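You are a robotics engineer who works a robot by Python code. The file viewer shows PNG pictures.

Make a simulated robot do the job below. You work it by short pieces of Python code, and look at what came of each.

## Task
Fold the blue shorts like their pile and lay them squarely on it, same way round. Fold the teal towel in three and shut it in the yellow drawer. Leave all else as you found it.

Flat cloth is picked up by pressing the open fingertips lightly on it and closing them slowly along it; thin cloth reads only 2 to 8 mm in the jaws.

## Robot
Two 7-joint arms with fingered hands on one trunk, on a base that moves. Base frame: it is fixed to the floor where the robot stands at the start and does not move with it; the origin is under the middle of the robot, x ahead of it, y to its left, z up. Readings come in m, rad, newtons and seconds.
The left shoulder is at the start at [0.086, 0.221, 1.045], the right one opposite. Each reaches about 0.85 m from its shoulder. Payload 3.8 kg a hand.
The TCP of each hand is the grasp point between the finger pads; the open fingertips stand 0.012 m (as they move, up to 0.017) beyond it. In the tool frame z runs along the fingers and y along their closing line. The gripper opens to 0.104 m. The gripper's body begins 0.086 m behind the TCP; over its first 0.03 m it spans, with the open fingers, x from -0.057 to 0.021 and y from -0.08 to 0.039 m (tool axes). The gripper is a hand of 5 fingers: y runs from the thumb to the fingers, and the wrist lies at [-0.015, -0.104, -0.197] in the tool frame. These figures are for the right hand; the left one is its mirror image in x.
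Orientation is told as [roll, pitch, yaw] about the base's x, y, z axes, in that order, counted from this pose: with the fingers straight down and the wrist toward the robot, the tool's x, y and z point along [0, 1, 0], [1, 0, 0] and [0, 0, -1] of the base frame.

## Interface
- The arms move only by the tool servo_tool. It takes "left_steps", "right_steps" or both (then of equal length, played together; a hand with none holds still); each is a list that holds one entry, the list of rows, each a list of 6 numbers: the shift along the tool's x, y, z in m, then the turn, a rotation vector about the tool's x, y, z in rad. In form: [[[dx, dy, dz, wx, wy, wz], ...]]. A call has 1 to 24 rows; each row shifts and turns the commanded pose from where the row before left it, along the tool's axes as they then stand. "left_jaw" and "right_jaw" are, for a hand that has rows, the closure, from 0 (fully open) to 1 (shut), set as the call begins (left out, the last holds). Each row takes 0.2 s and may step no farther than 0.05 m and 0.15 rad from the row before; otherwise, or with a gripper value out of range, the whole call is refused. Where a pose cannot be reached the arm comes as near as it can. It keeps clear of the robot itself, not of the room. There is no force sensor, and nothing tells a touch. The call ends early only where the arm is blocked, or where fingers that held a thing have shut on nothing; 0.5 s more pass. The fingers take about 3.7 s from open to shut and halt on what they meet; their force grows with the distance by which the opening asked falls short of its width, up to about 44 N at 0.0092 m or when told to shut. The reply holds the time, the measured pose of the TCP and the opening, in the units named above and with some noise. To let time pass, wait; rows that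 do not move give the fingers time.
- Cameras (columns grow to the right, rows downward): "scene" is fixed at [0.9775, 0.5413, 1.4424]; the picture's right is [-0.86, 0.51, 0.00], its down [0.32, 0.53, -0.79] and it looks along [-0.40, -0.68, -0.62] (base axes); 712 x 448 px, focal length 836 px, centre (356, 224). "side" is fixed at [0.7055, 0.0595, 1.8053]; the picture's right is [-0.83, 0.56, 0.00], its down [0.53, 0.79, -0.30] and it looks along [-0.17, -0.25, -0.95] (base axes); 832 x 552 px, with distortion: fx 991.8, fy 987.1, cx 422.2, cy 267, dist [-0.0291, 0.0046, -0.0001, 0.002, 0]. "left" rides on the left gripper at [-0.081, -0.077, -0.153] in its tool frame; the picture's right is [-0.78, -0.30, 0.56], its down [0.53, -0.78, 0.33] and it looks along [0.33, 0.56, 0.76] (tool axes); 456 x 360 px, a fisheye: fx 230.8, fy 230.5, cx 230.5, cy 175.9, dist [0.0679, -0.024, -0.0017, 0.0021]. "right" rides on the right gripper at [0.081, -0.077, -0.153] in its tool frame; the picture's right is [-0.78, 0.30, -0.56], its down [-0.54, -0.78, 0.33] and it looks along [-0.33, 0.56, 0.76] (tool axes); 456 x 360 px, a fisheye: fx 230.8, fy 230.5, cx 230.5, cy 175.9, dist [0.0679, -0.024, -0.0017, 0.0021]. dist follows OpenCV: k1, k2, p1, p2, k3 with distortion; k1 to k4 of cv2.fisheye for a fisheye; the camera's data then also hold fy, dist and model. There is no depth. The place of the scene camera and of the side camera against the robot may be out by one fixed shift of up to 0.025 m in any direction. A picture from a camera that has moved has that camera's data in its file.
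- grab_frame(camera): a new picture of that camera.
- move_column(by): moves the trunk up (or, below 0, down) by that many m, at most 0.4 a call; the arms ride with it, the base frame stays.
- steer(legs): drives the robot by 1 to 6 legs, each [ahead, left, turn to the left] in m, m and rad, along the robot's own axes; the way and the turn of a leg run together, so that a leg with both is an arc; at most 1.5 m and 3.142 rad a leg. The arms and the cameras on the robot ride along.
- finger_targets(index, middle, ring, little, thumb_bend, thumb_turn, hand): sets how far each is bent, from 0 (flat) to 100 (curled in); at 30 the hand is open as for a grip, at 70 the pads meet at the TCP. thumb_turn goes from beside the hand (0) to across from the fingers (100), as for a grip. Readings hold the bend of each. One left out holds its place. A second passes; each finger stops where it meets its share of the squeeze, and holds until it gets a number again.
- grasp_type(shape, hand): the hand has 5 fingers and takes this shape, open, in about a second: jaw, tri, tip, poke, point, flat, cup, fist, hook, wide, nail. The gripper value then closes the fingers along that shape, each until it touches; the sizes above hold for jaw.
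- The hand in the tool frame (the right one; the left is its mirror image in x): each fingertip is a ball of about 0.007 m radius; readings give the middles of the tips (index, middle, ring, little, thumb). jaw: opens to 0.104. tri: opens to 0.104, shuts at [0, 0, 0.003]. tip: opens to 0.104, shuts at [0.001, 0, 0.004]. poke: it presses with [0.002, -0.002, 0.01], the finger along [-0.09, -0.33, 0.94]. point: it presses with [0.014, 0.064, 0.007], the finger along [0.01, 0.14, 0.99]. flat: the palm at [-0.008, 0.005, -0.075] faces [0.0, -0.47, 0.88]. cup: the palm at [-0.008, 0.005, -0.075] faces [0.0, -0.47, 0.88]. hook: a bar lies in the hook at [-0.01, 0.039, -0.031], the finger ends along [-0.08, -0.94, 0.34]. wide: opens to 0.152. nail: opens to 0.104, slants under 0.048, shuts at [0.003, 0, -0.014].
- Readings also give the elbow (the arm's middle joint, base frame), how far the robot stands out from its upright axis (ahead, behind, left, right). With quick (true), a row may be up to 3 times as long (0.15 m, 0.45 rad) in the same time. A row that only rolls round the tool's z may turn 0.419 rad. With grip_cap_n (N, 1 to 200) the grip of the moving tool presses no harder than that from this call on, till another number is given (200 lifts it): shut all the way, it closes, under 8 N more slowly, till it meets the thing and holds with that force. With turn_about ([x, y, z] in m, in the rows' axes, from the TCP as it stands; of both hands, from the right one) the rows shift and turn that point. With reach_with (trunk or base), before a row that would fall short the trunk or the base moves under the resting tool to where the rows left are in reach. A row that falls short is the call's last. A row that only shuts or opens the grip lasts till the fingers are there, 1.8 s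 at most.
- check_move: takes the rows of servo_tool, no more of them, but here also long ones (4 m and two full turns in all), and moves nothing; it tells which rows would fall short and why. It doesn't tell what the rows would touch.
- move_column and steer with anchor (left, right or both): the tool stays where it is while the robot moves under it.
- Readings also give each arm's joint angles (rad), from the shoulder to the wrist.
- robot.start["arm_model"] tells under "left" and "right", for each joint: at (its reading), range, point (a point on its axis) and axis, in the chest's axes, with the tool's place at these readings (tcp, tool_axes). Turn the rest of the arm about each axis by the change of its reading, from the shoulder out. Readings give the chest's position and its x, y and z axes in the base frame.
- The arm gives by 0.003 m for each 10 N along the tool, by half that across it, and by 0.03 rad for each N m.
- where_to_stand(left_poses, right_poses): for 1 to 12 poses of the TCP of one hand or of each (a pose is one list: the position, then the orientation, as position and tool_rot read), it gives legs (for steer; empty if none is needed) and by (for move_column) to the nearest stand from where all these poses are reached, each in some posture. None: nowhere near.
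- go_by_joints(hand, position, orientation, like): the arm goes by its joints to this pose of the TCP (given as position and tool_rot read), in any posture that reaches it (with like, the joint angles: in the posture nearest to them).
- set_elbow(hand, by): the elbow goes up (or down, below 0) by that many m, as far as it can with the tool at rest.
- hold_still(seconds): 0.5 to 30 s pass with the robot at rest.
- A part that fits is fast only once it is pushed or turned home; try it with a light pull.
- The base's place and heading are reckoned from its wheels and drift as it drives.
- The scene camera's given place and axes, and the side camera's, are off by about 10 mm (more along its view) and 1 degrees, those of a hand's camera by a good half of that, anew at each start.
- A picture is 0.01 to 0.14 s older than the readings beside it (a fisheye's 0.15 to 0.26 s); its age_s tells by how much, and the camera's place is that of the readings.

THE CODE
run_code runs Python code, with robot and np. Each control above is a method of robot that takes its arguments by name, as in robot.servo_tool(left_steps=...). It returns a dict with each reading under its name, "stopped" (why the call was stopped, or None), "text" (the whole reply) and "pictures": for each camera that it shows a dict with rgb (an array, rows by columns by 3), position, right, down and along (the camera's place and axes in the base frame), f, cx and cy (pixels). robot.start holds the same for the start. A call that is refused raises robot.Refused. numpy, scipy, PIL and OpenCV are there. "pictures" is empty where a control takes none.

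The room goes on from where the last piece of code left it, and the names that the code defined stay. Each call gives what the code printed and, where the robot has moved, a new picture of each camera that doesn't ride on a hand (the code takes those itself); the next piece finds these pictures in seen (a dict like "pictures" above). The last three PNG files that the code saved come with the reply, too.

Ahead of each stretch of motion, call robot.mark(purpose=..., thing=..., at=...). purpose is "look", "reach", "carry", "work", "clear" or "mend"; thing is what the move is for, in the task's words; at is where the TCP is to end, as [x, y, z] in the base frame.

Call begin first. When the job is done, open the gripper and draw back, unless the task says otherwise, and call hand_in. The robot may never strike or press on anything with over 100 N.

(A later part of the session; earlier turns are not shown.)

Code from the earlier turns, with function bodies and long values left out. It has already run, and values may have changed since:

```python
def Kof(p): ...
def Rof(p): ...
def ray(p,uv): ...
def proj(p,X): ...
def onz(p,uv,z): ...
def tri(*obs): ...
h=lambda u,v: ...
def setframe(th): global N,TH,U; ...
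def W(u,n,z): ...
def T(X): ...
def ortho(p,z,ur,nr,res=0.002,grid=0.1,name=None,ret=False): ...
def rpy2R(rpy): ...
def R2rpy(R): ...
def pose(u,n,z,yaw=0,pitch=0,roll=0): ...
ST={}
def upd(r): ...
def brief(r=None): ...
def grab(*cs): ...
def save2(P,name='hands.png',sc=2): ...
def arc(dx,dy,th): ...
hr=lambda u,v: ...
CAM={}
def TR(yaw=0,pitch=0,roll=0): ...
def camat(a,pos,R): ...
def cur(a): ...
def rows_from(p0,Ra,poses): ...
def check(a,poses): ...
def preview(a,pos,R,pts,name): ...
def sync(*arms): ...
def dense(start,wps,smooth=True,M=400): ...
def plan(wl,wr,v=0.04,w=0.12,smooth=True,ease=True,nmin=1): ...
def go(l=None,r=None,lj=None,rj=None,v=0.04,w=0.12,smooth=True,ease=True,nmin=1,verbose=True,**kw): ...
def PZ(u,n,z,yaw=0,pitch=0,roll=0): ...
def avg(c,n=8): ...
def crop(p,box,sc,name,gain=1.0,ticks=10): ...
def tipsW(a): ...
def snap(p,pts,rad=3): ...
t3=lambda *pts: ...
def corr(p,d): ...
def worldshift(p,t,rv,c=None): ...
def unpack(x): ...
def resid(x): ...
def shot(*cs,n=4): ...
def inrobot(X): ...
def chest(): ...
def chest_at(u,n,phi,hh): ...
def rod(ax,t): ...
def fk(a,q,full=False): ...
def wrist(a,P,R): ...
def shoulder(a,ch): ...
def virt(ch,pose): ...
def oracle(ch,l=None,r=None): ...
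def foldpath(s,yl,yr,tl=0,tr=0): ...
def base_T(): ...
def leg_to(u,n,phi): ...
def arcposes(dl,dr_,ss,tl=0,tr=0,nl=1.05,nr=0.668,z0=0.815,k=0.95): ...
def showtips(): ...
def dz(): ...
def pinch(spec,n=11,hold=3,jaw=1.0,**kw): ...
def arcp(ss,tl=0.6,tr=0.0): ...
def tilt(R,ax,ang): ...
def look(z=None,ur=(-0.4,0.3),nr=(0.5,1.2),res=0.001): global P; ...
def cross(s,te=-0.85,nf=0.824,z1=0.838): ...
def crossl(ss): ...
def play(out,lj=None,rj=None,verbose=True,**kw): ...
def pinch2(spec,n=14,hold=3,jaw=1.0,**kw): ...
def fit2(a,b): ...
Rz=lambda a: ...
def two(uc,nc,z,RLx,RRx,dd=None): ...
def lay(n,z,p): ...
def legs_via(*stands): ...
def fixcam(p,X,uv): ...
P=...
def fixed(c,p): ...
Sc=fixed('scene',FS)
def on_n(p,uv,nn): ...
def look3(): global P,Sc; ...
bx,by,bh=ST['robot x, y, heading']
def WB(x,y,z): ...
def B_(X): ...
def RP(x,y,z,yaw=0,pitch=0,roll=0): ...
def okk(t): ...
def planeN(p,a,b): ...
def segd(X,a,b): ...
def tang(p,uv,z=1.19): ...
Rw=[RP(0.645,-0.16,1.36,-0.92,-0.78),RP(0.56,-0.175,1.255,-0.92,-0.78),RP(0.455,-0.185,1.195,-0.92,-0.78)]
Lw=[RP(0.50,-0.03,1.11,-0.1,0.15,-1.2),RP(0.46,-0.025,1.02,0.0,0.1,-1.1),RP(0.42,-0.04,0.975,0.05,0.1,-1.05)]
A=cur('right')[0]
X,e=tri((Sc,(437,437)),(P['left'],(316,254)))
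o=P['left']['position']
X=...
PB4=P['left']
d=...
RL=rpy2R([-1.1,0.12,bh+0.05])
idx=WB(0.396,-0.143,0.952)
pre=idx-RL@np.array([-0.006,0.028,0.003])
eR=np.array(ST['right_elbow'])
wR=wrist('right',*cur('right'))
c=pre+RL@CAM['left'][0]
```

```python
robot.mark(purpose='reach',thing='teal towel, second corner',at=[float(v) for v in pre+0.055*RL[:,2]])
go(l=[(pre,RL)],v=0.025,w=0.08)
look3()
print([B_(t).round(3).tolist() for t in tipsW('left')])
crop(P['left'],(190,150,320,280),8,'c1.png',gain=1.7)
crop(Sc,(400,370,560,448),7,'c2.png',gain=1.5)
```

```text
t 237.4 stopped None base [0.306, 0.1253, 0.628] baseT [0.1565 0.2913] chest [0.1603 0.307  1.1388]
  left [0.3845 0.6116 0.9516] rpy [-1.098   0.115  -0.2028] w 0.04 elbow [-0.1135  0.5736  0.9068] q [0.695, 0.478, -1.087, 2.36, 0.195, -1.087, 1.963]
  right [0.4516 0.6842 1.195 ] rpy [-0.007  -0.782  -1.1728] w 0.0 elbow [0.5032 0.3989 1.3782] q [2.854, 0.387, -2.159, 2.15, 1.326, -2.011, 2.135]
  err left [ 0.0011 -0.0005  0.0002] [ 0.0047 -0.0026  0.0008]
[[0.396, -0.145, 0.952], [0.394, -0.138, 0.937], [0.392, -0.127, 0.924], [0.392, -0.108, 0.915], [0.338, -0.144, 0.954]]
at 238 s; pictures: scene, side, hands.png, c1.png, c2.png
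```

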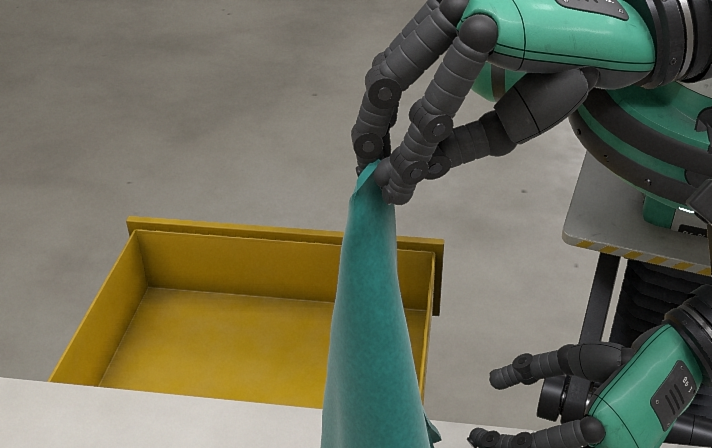

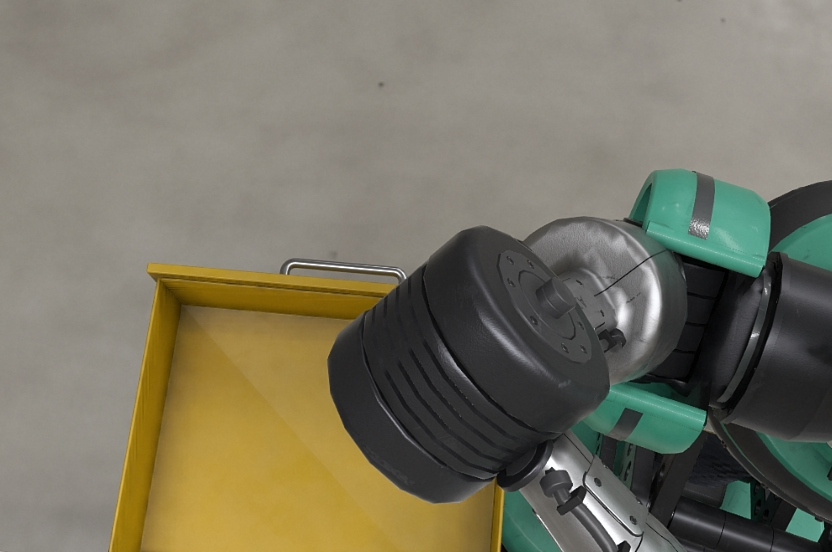

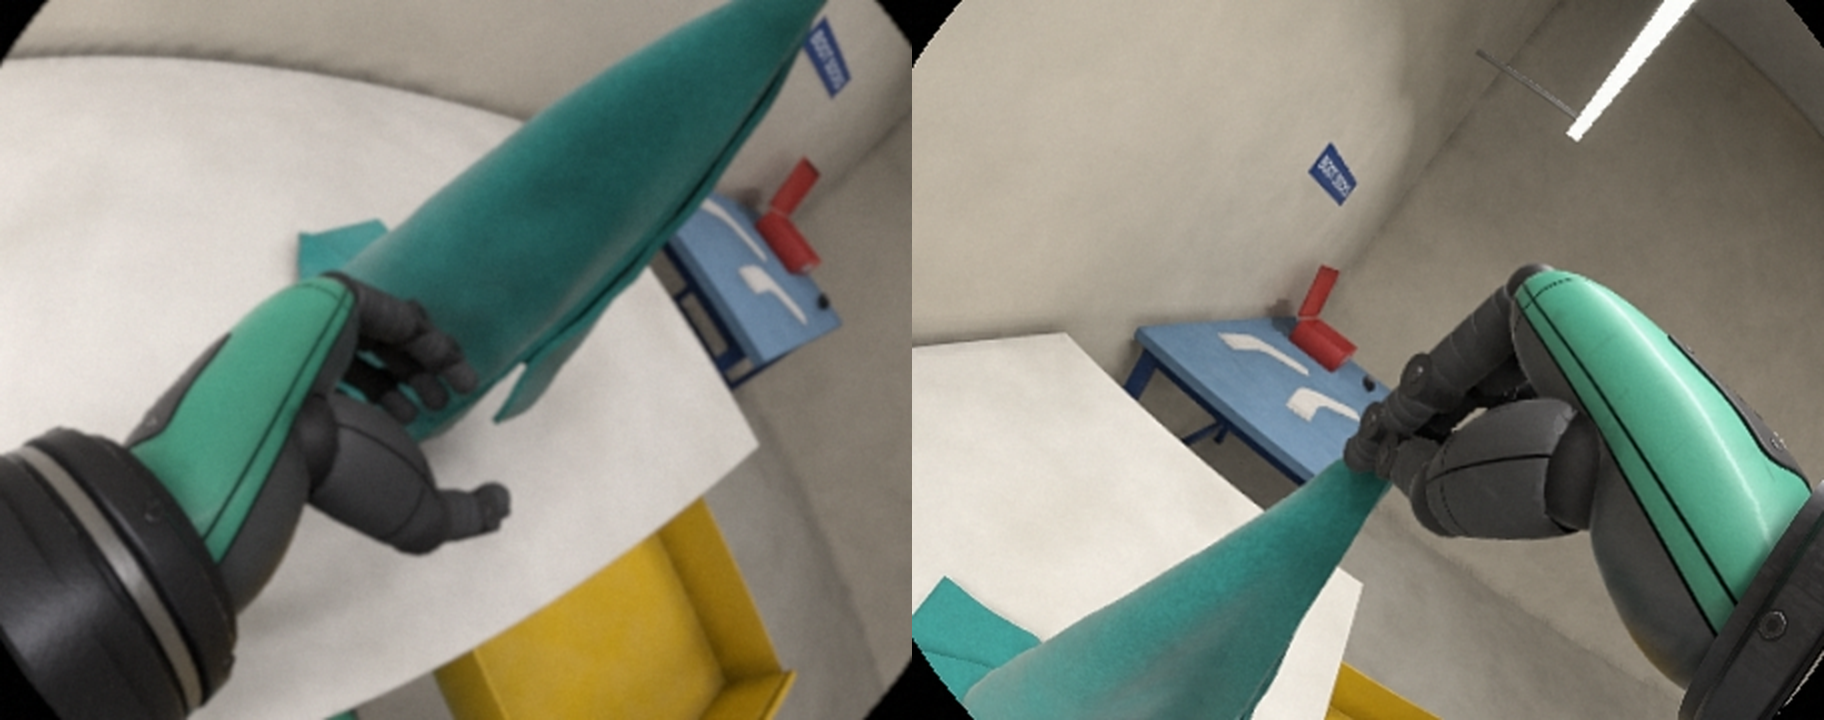

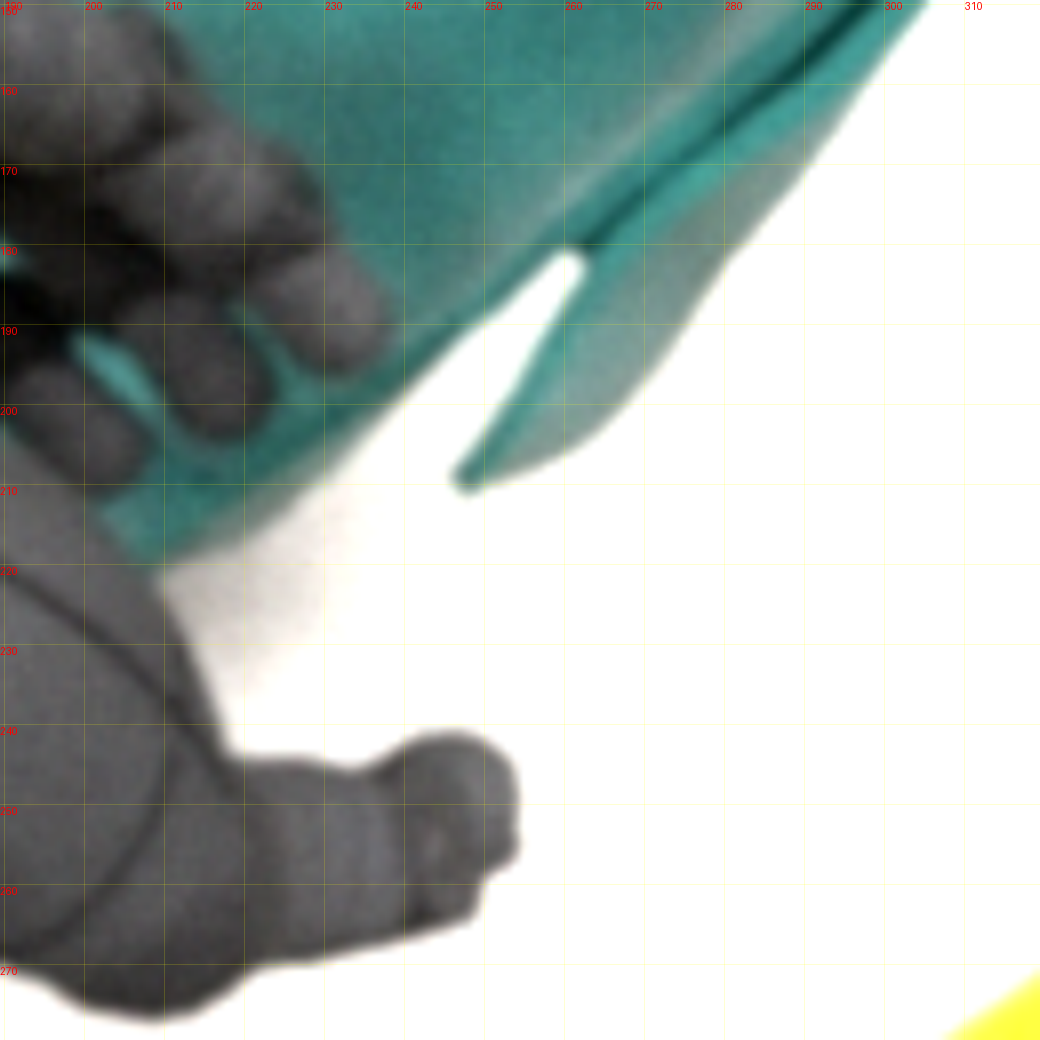

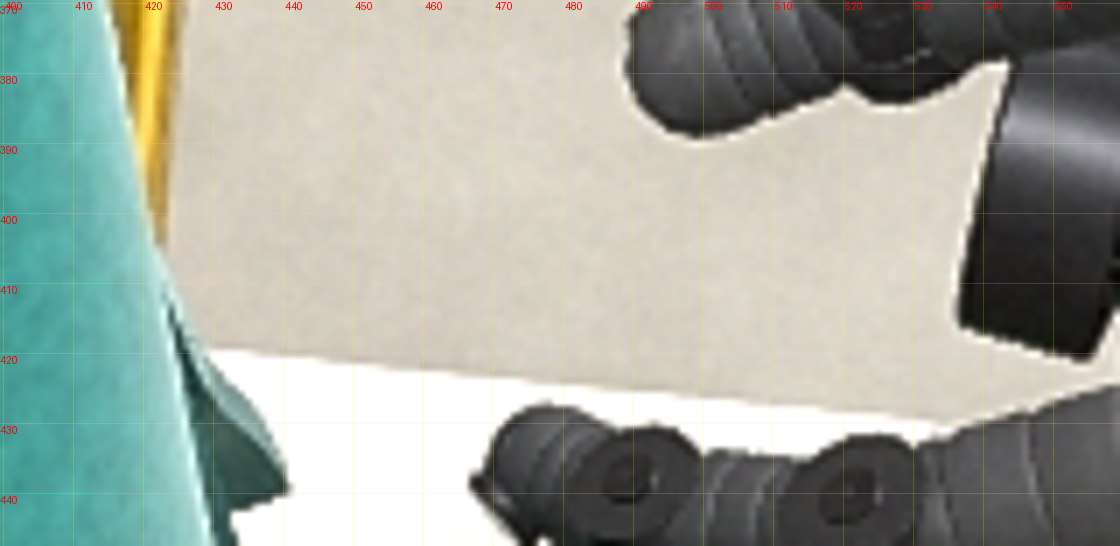

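```python
PB5=P['left']
X,e=tri((PB4,(316,254.5)),(PB5,(247.7,209.5))); print('B',B_(X),e,np.linalg.norm(X-A))
tp=tipsW('left'); print('scene proj idx',proj(Sc,tp[0]),'thumb',proj(Sc,tp[4]),'left proj',proj(PB5,tp[0]),proj(PB5,tp[4]))
off=proj(Sc,tp[0])[0]-np.array([477,436]); print(off)
X2,e=tri((Sc,np.array([440,439])+off),(PB5,(247.7,209.5))); print('B',B_(X2),e,np.linalg.norm(X2-A))
def onplane(p,uv,q,a,b):
    n=planeN(q,a,b); o=p['position']; d=ray(p,uv)[0]; return o+d*(n@(q['position']-o)/(n@d))
for uv in[(240,197),(248,189),(258,180),(272,169)]: print('Dedge',B_(onplane(PB5,uv,PB4,(300,246),(330,230))))
for uv in[(253,202),(259,193),(264,184)]: print('Bedge',B_(onplane(PB5,uv,PB4,(316,254.5),(328,237))))
for uv in[(255,208),(262,205)]: print('BC',B_(onplane(PB5,uv,PB4,(316,254),(320.5,244))))
```

```text
B [ 0.3841 -0.1702  0.9343] [0.0001, 0.0001] 0.2705503465161337
scene proj idx [[478.2273 422.0545]] thumb [[499.761  364.8186]] left proj [[231.7594 188.9669]] [[246.3188 251.0375]]
[  1.2273 -13.9455]
B [ 0.388  -0.1748  0.9267] [0.0012, 0.0012] 0.2766708152299408
Dedge [ 0.4036 -0.172   0.9244]
Dedge [ 0.4034 -0.171   0.9422]
Dedge [ 0.4035 -0.1716  0.9597]
Dedge [ 0.4043 -0.1749  0.9785]
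Bedge [ 0.3894 -0.1738  0.9411]
Bedge [ 0.3954 -0.1775  0.9492]
Bedge [ 0.4006 -0.179   0.9583]
BC [ 0.3912 -0.1884  0.924 ]
BC [ 0.3994 -0.2067  0.9158]
at 238 s; pictures: none, as the robot has not moved
```

```python
io=np.array(ST['left_fingertips'][0])
def atidx(x,y,z): return (WB(x,y,z)-RL@io,RL)
go(l=[atidx(0.391,-0.160,0.917),atidx(0.3925,-0.177,0.911),atidx(0.402,-0.197,0.917),atidx(0.404,-0.203,0.947)],v=0.009)
look3()
print([B_(t).round(3).tolist() for t in tipsW('left')])
crop(P['left'],(190,150,320,280),8,'c1.png',gain=1.7)
crop(Sc,(380,370,540,448),7,'c2.png',gain=1.5)
```

```text
t 240.7 stopped None base [0.306, 0.1253, 0.628] baseT [0.1565 0.2913] chest [0.1605 0.3071 1.1386]
  left [0.4435 0.6042 0.9475] rpy [-1.098   0.115  -0.2028] w 0.04 elbow [-0.0513  0.5734  0.8961] q [0.728, 0.265, -1.148, 2.187, 0.113, -1.121, 1.963]
  right [0.4518 0.6843 1.1949] rpy [-0.007  -0.782  -1.1728] w 0.0 elbow [0.5032 0.3989 1.3782] q [2.854, 0.387, -2.159, 2.15, 1.326, -2.012, 2.133]
  err left [ 0.0008 -0.0005  0.0004] [ 0.0047 -0.0026  0.0008]
[[0.404, -0.204, 0.948], [0.401, -0.197, 0.933], [0.4, -0.186, 0.92], [0.4, -0.167, 0.911], [0.346, -0.203, 0.95]]
at 241 s; pictures: scene, side, hands.png, c1.png, c2.png
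```

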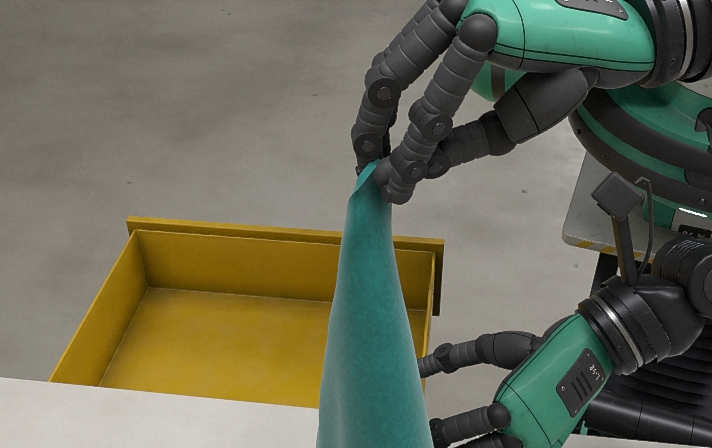

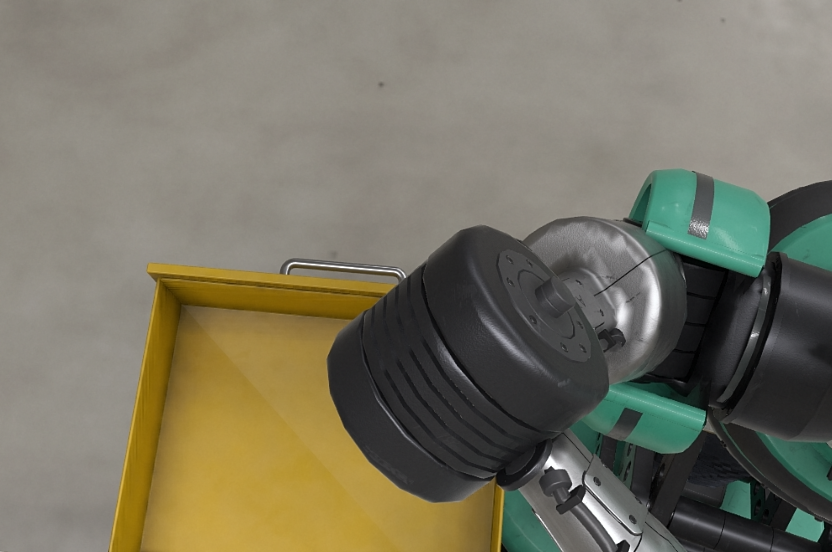

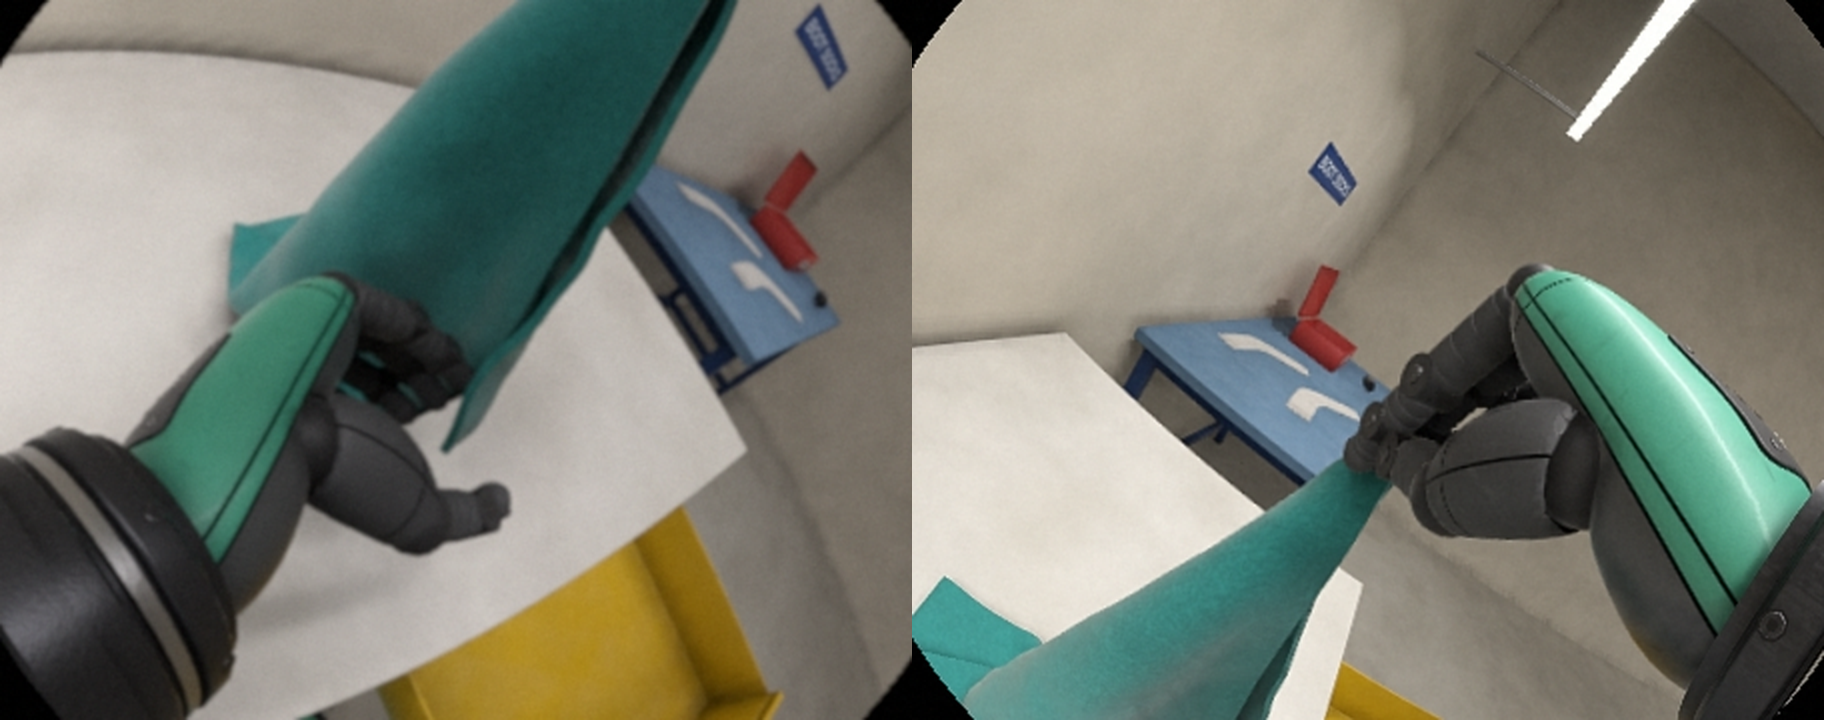

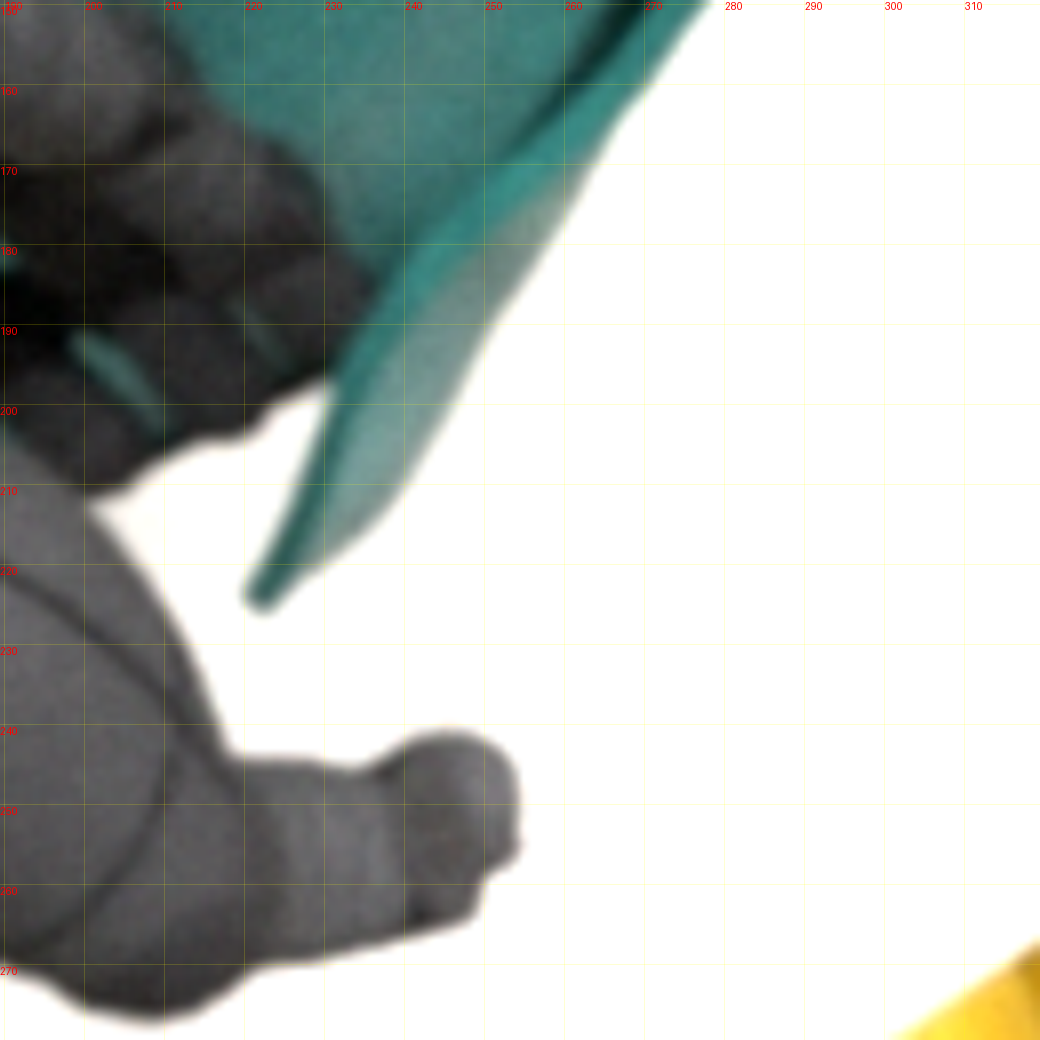

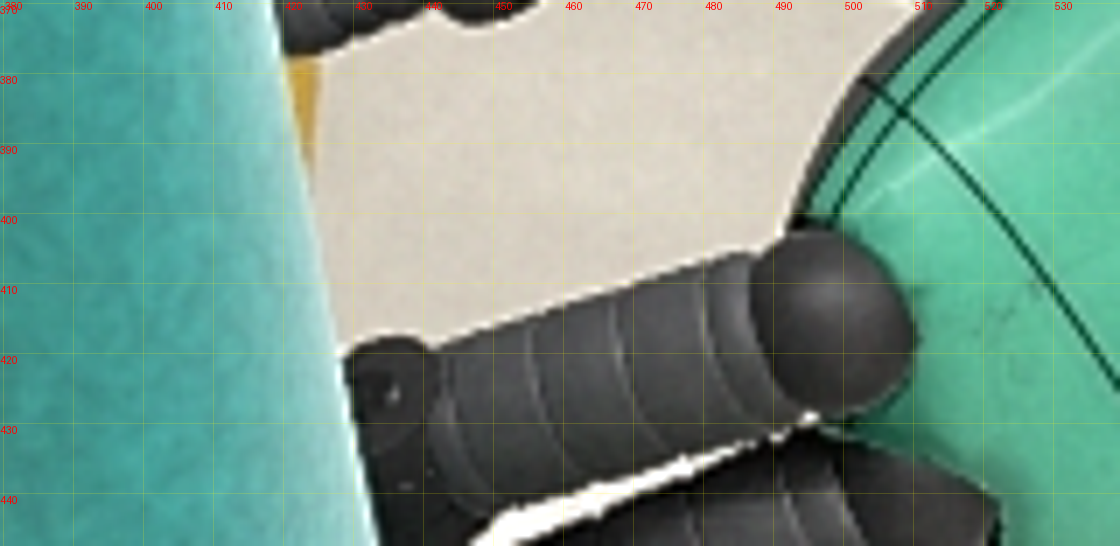

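```python
p,R=cur('left'); o=P['left']['position']
for nm,uv in[('B',(222,224)),('edge',(235,193)),('BC',(238,213))]:
    d=ray(P['left'],uv)[0]
    for t in np.arange(0.165,0.225,0.01):
        X=o+d*t; print(nm,round(t,3),B_(X),((X-p)@R).round(3),round(np.linalg.norm(X-A),3))
```

```text
B 0.165 [ 0.362  -0.1759  0.9666] [-0.005 -0.014 -0.029] 0.247
B 0.175 [ 0.3652 -0.1807  0.9585] [-0.    -0.01  -0.021] 0.253
B 0.185 [ 0.3685 -0.1855  0.9503] [ 0.005 -0.006 -0.013] 0.259
B 0.195 [ 0.3717 -0.1902  0.9421] [ 0.009 -0.002 -0.006] 0.266
B 0.205 [ 0.3749 -0.195   0.9339] [0.014 0.002 0.002] 0.273
B 0.215 [ 0.3782 -0.1998  0.9258] [0.019 0.006 0.01 ] 0.28
edge 0.165 [ 0.3802 -0.1833  0.9803] [-0.023  0.002 -0.029] 0.227
edge 0.175 [ 0.3846 -0.1885  0.9729] [-0.019  0.007 -0.021] 0.233
edge 0.185 [ 0.3889 -0.1937  0.9656] [-0.015  0.012 -0.013] 0.239
edge 0.195 [ 0.3932 -0.199   0.9582] [-0.012  0.017 -0.005] 0.245
edge 0.205 [ 0.3976 -0.2042  0.9509] [-0.008  0.022  0.003] 0.251
edge 0.215 [ 0.4019 -0.2094  0.9435] [-0.004  0.027  0.011] 0.258
BC 0.165 [ 0.367  -0.1857  0.975 ] [-0.017 -0.01  -0.024] 0.237
BC 0.175 [ 0.3706 -0.191   0.9673] [-0.013 -0.006 -0.016] 0.243
BC 0.185 [ 0.3741 -0.1964  0.9597] [-0.009 -0.002 -0.008] 0.249
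BC 0.195 [ 0.3776 -0.2017  0.952 ] [-0.005  0.002  0.   ] 0.255
BC 0.205 [ 0.3812 -0.2071  0.9443] [-0.002  0.006  0.008] 0.262
BC 0.215 [ 0.3847 -0.2125  0.9367] [0.002 0.01  0.017] 0.269
at 241 s; pictures: none, as the robot has not moved
```

```python
PB6=P['left']
go(l=[atidx(0.396,-0.210,0.945),atidx(0.395,-0.225,0.941)],v=0.008)
look3()
crop(P['left'],(190,150,320,280),8,'c1.png',gain=2.0)
p,R=cur('left'); o=P['left']['position']
```

```text
t 242.4 stopped None base [0.306, 0.1253, 0.628] baseT [0.1565 0.2913] chest [0.1605 0.3069 1.1386]
  left [0.4625 0.5902 0.9415] rpy [-1.098   0.115  -0.2028] w 0.04 elbow [-0.032   0.5659  0.8901] q [0.712, 0.195, -1.183, 2.138, 0.052, -1.129, 1.976]
  right [0.4517 0.6841 1.195 ] rpy [-0.007  -0.782  -1.1728] w 0.0 elbow [0.5032 0.3989 1.3782] q [2.854, 0.387, -2.159, 2.15, 1.326, -2.012, 2.133]
  err left [ 0.0008 -0.0003  0.0004] [ 0.0047 -0.0026  0.0008]
at 243 s; pictures: scene, side, hands.png, c1.png
```

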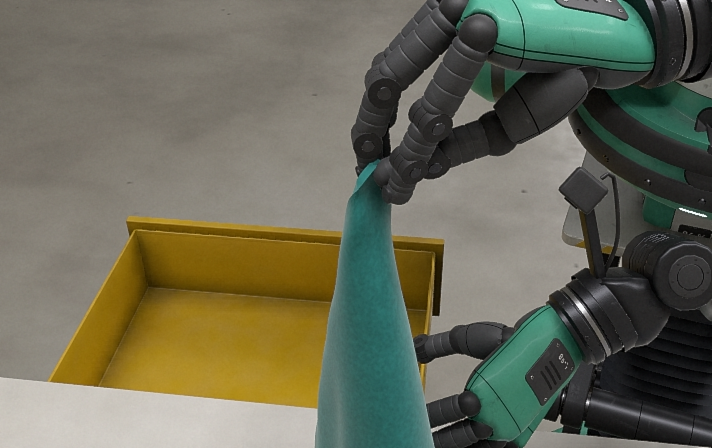

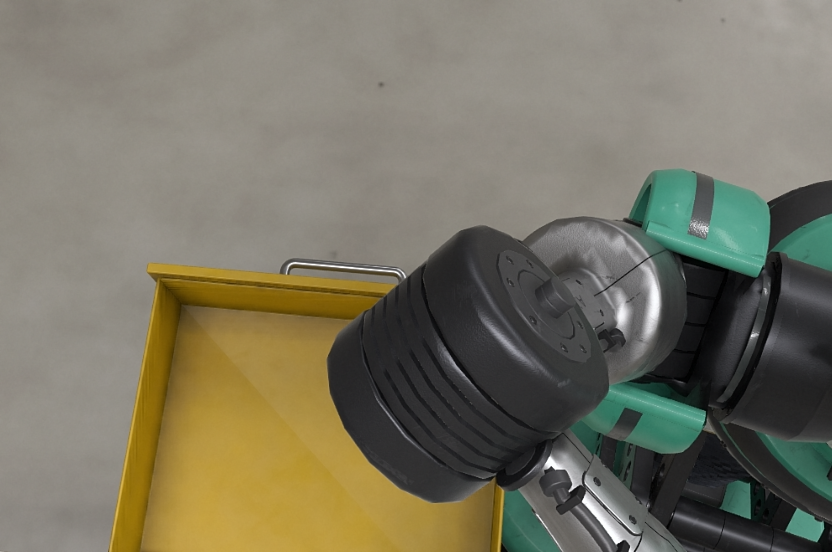

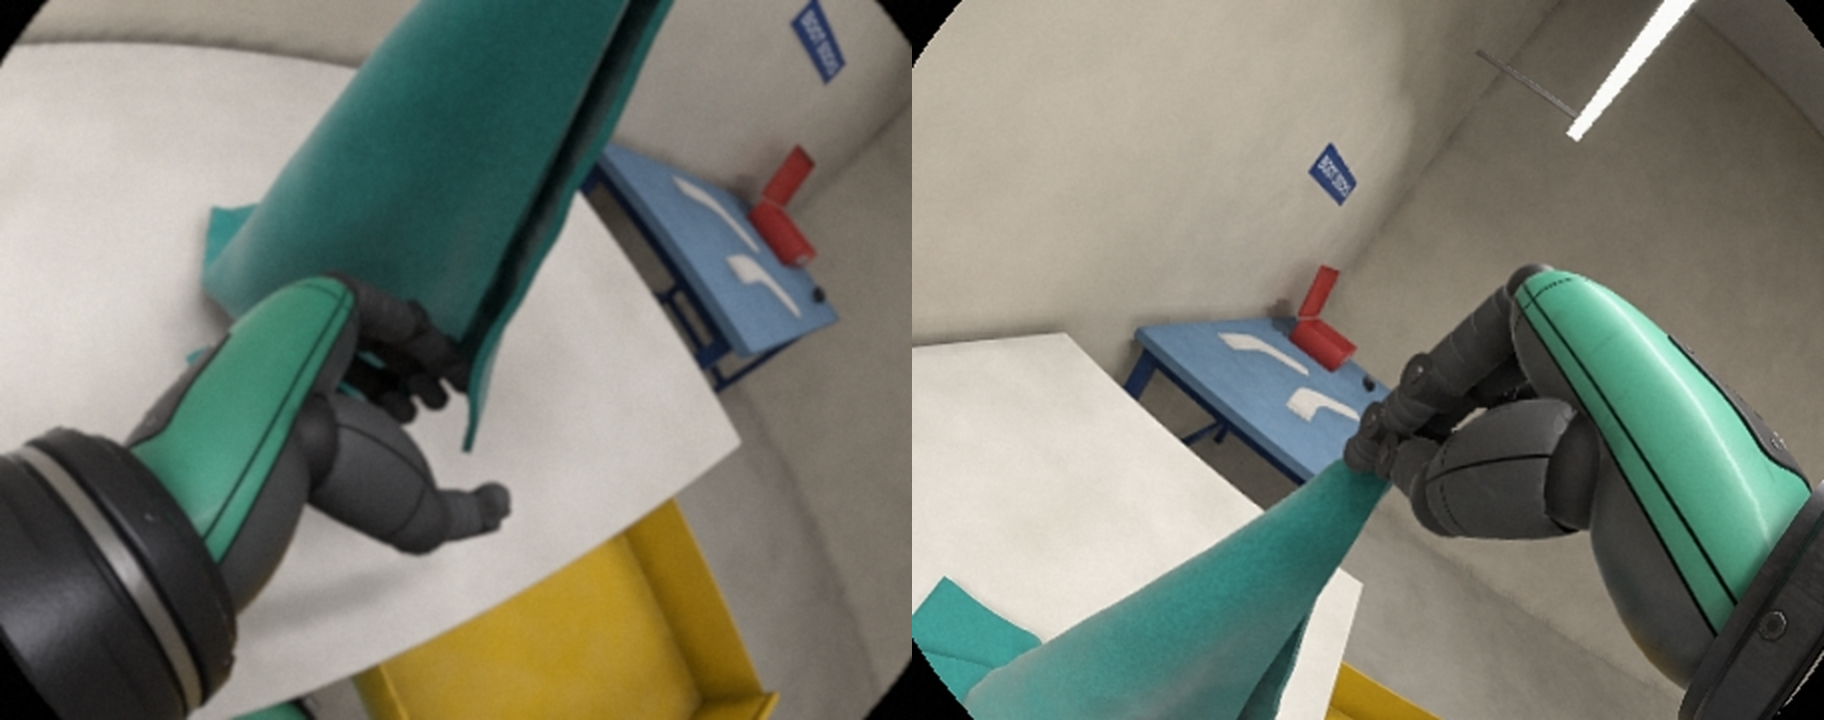

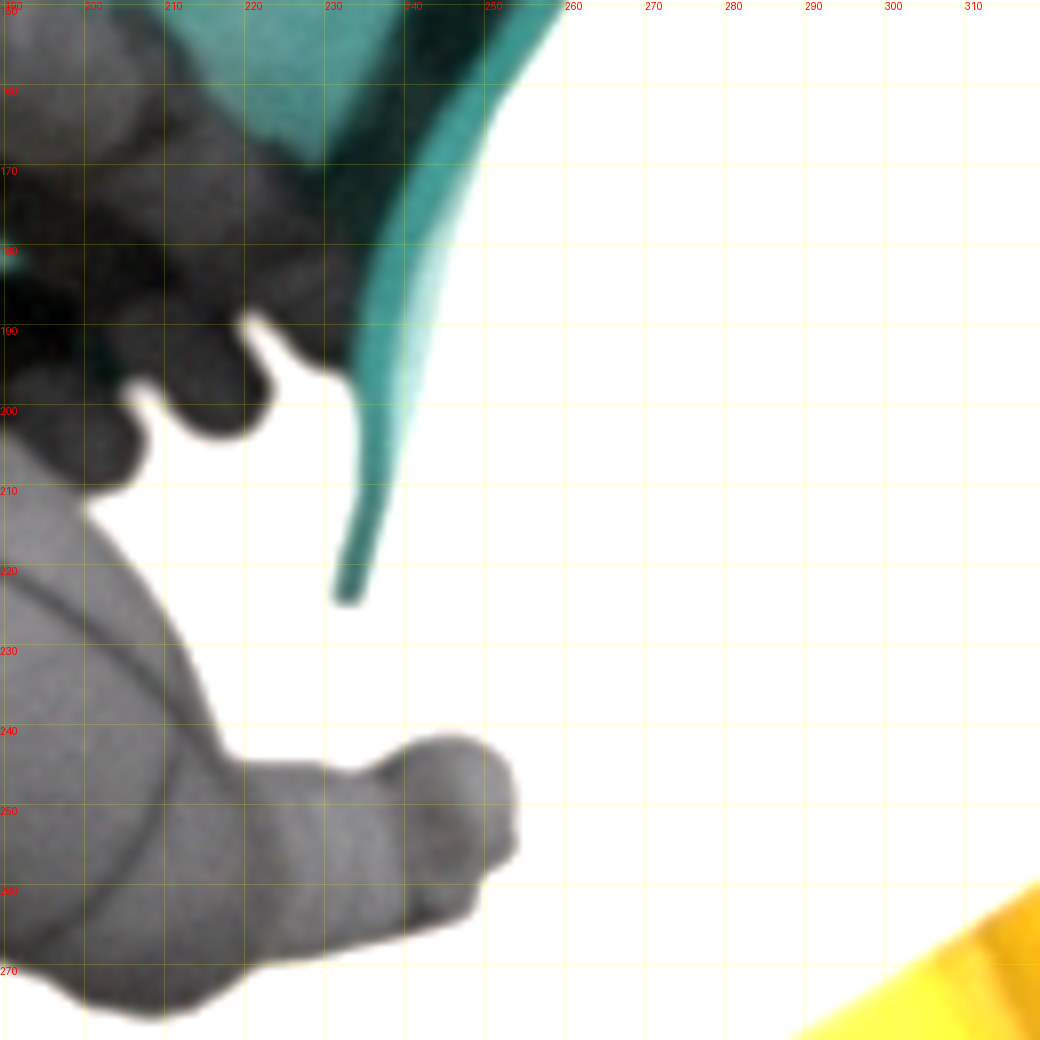

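```python
for nm,uv in[('B',(233,224)),('edge',(236,193))]:
    d=ray(P['left'],uv)[0]
    for t in np.arange(0.165,0.225,0.01):
        X=o+d*t; print(nm,round(t,3),B_(X),((X-p)@R).round(3),round(np.linalg.norm(X-A),3))
save2(P,sc=2)
crop(P['right'],(90,270,230,360),8,'c2.png',gain=1.7)
print(B_(P['right']['position']))
for X in[WB(0.375,-0.215,0.93),WB(0.41,-0.2,1.0),WB(0.43,-0.19,1.08)]: print(proj(P['right'],X))
```

```text
B 0.165 [ 0.3521 -0.2047  0.964 ] [-0.011 -0.016 -0.025] 0.253
B 0.175 [ 0.3553 -0.2099  0.9561] [-0.006 -0.012 -0.017] 0.26
B 0.185 [ 0.3584 -0.2151  0.9481] [-0.002 -0.008 -0.008] 0.266
B 0.195 [ 0.3615 -0.2203  0.9402] [ 0.002 -0.004 -0.   ] 0.273
B 0.205 [ 0.3647 -0.2254  0.9322] [ 0.006 -0.001  0.008] 0.28
B 0.215 [ 0.3678 -0.2306  0.9242] [0.011 0.003 0.016] 0.288
edge 0.165 [ 0.3717 -0.206   0.9744] [-0.023  0.002 -0.028] 0.236
edge 0.175 [ 0.376  -0.2112  0.9671] [-0.019  0.007 -0.02 ] 0.242
edge 0.185 [ 0.3803 -0.2165  0.9598] [-0.016  0.012 -0.012] 0.248
edge 0.195 [ 0.3846 -0.2217  0.9524] [-0.012  0.017 -0.005] 0.255
edge 0.205 [ 0.389  -0.227   0.9451] [-0.009  0.022  0.003] 0.261
edge 0.215 [ 0.3933 -0.2322  0.9378] [-0.005  0.027  0.011] 0.268
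[ 0.4303 -0.0245  1.2505]
[[162.7141 399.22  ]]
[[160.5804 371.3288]]
[[177.9264 332.1701]]
at 243 s; pictures: hands.png, c2.png
```

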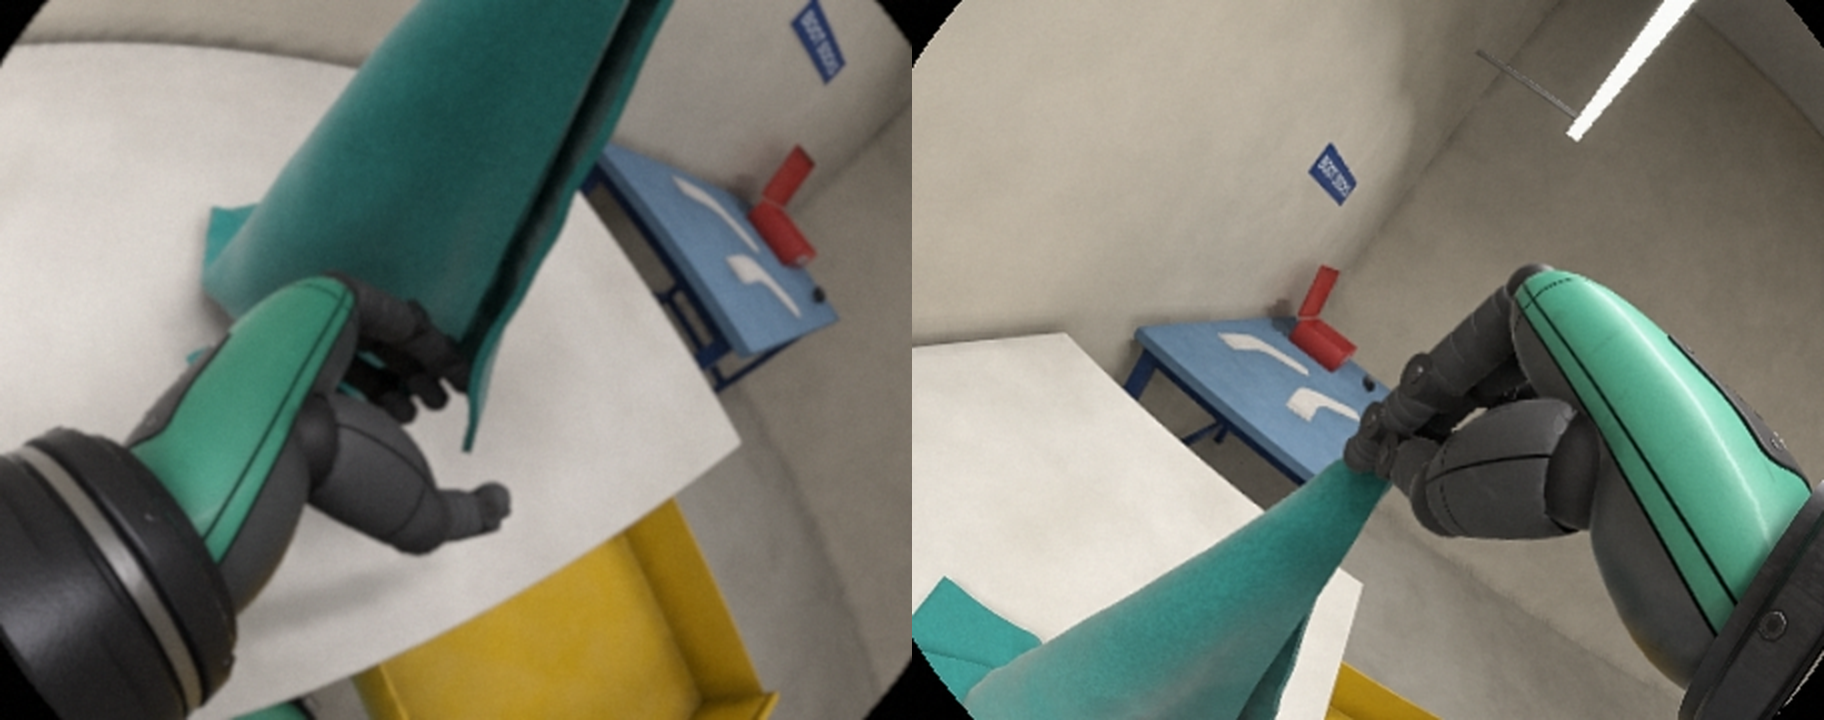

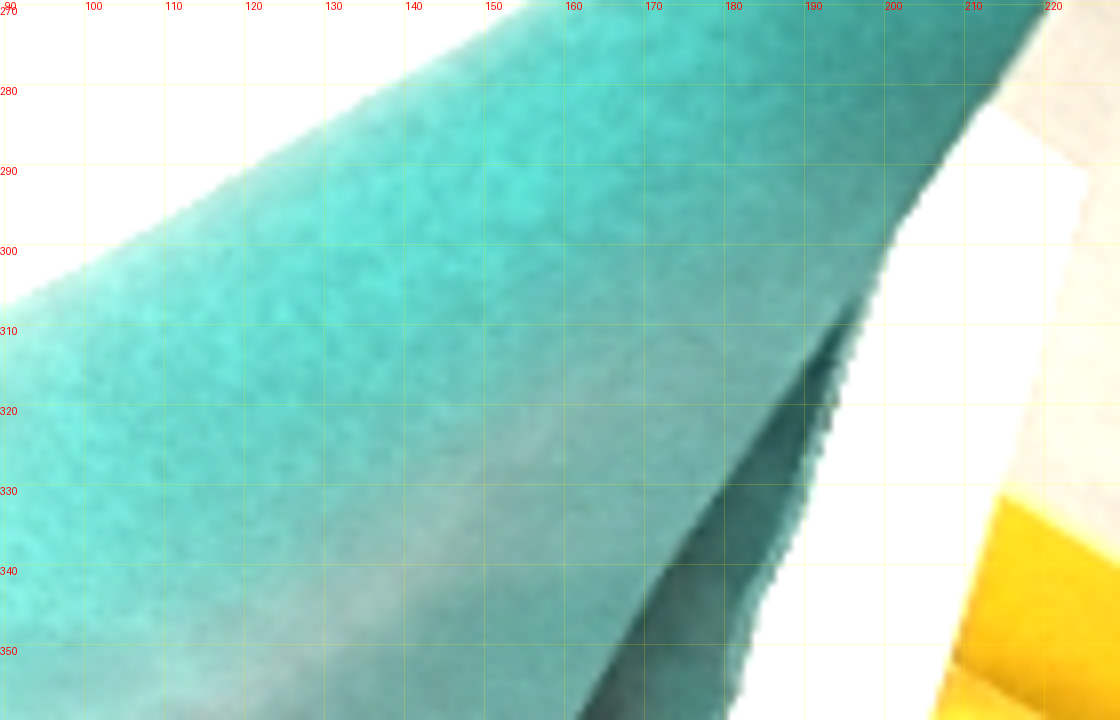

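```python
RL=rpy2R([-1.15,0.32,bh+0.13])
tg=atidx(0.403,-0.196,0.946); print(okk(oracle(None,l=[tg])),B_(wrist('left',*tg)),B_(tg[0]+RL@CAM['left'][0]))
go(l=[tg],v=0.008,w=0.06)
look3()
crop(P['left'],(190,150,320,280),8,'c1.png',gain=2.0)
p,R=cur('left'); o=P['left']['position']
```

```text
OK [ 0.2733 -0.0194  1.0475] [ 0.3307 -0.0928  1.1055]
t 244.0 stopped None base [0.306, 0.1253, 0.628] baseT [0.1565 0.2913] chest [0.1605 0.3069 1.1386]
  left [0.4391 0.605  0.9525] rpy [-1.154   0.318  -0.1298] w 0.04 elbow [-0.0424  0.5597  0.886 ] q [0.672, 0.222, -1.077, 2.199, 0.182, -1.215, 2.066]
  right [0.4518 0.6842 1.1949] rpy [-0.007  -0.782  -1.1728] w 0.0 elbow [0.5032 0.3989 1.3782] q [2.854, 0.387, -2.159, 2.15, 1.326, -2.011, 2.133]
  err left [ 0.0011 -0.0001  0.0011] [-0.0014 -0.0041 -0.0047]
at 244 s; pictures: scene, side, hands.png, c1.png
```

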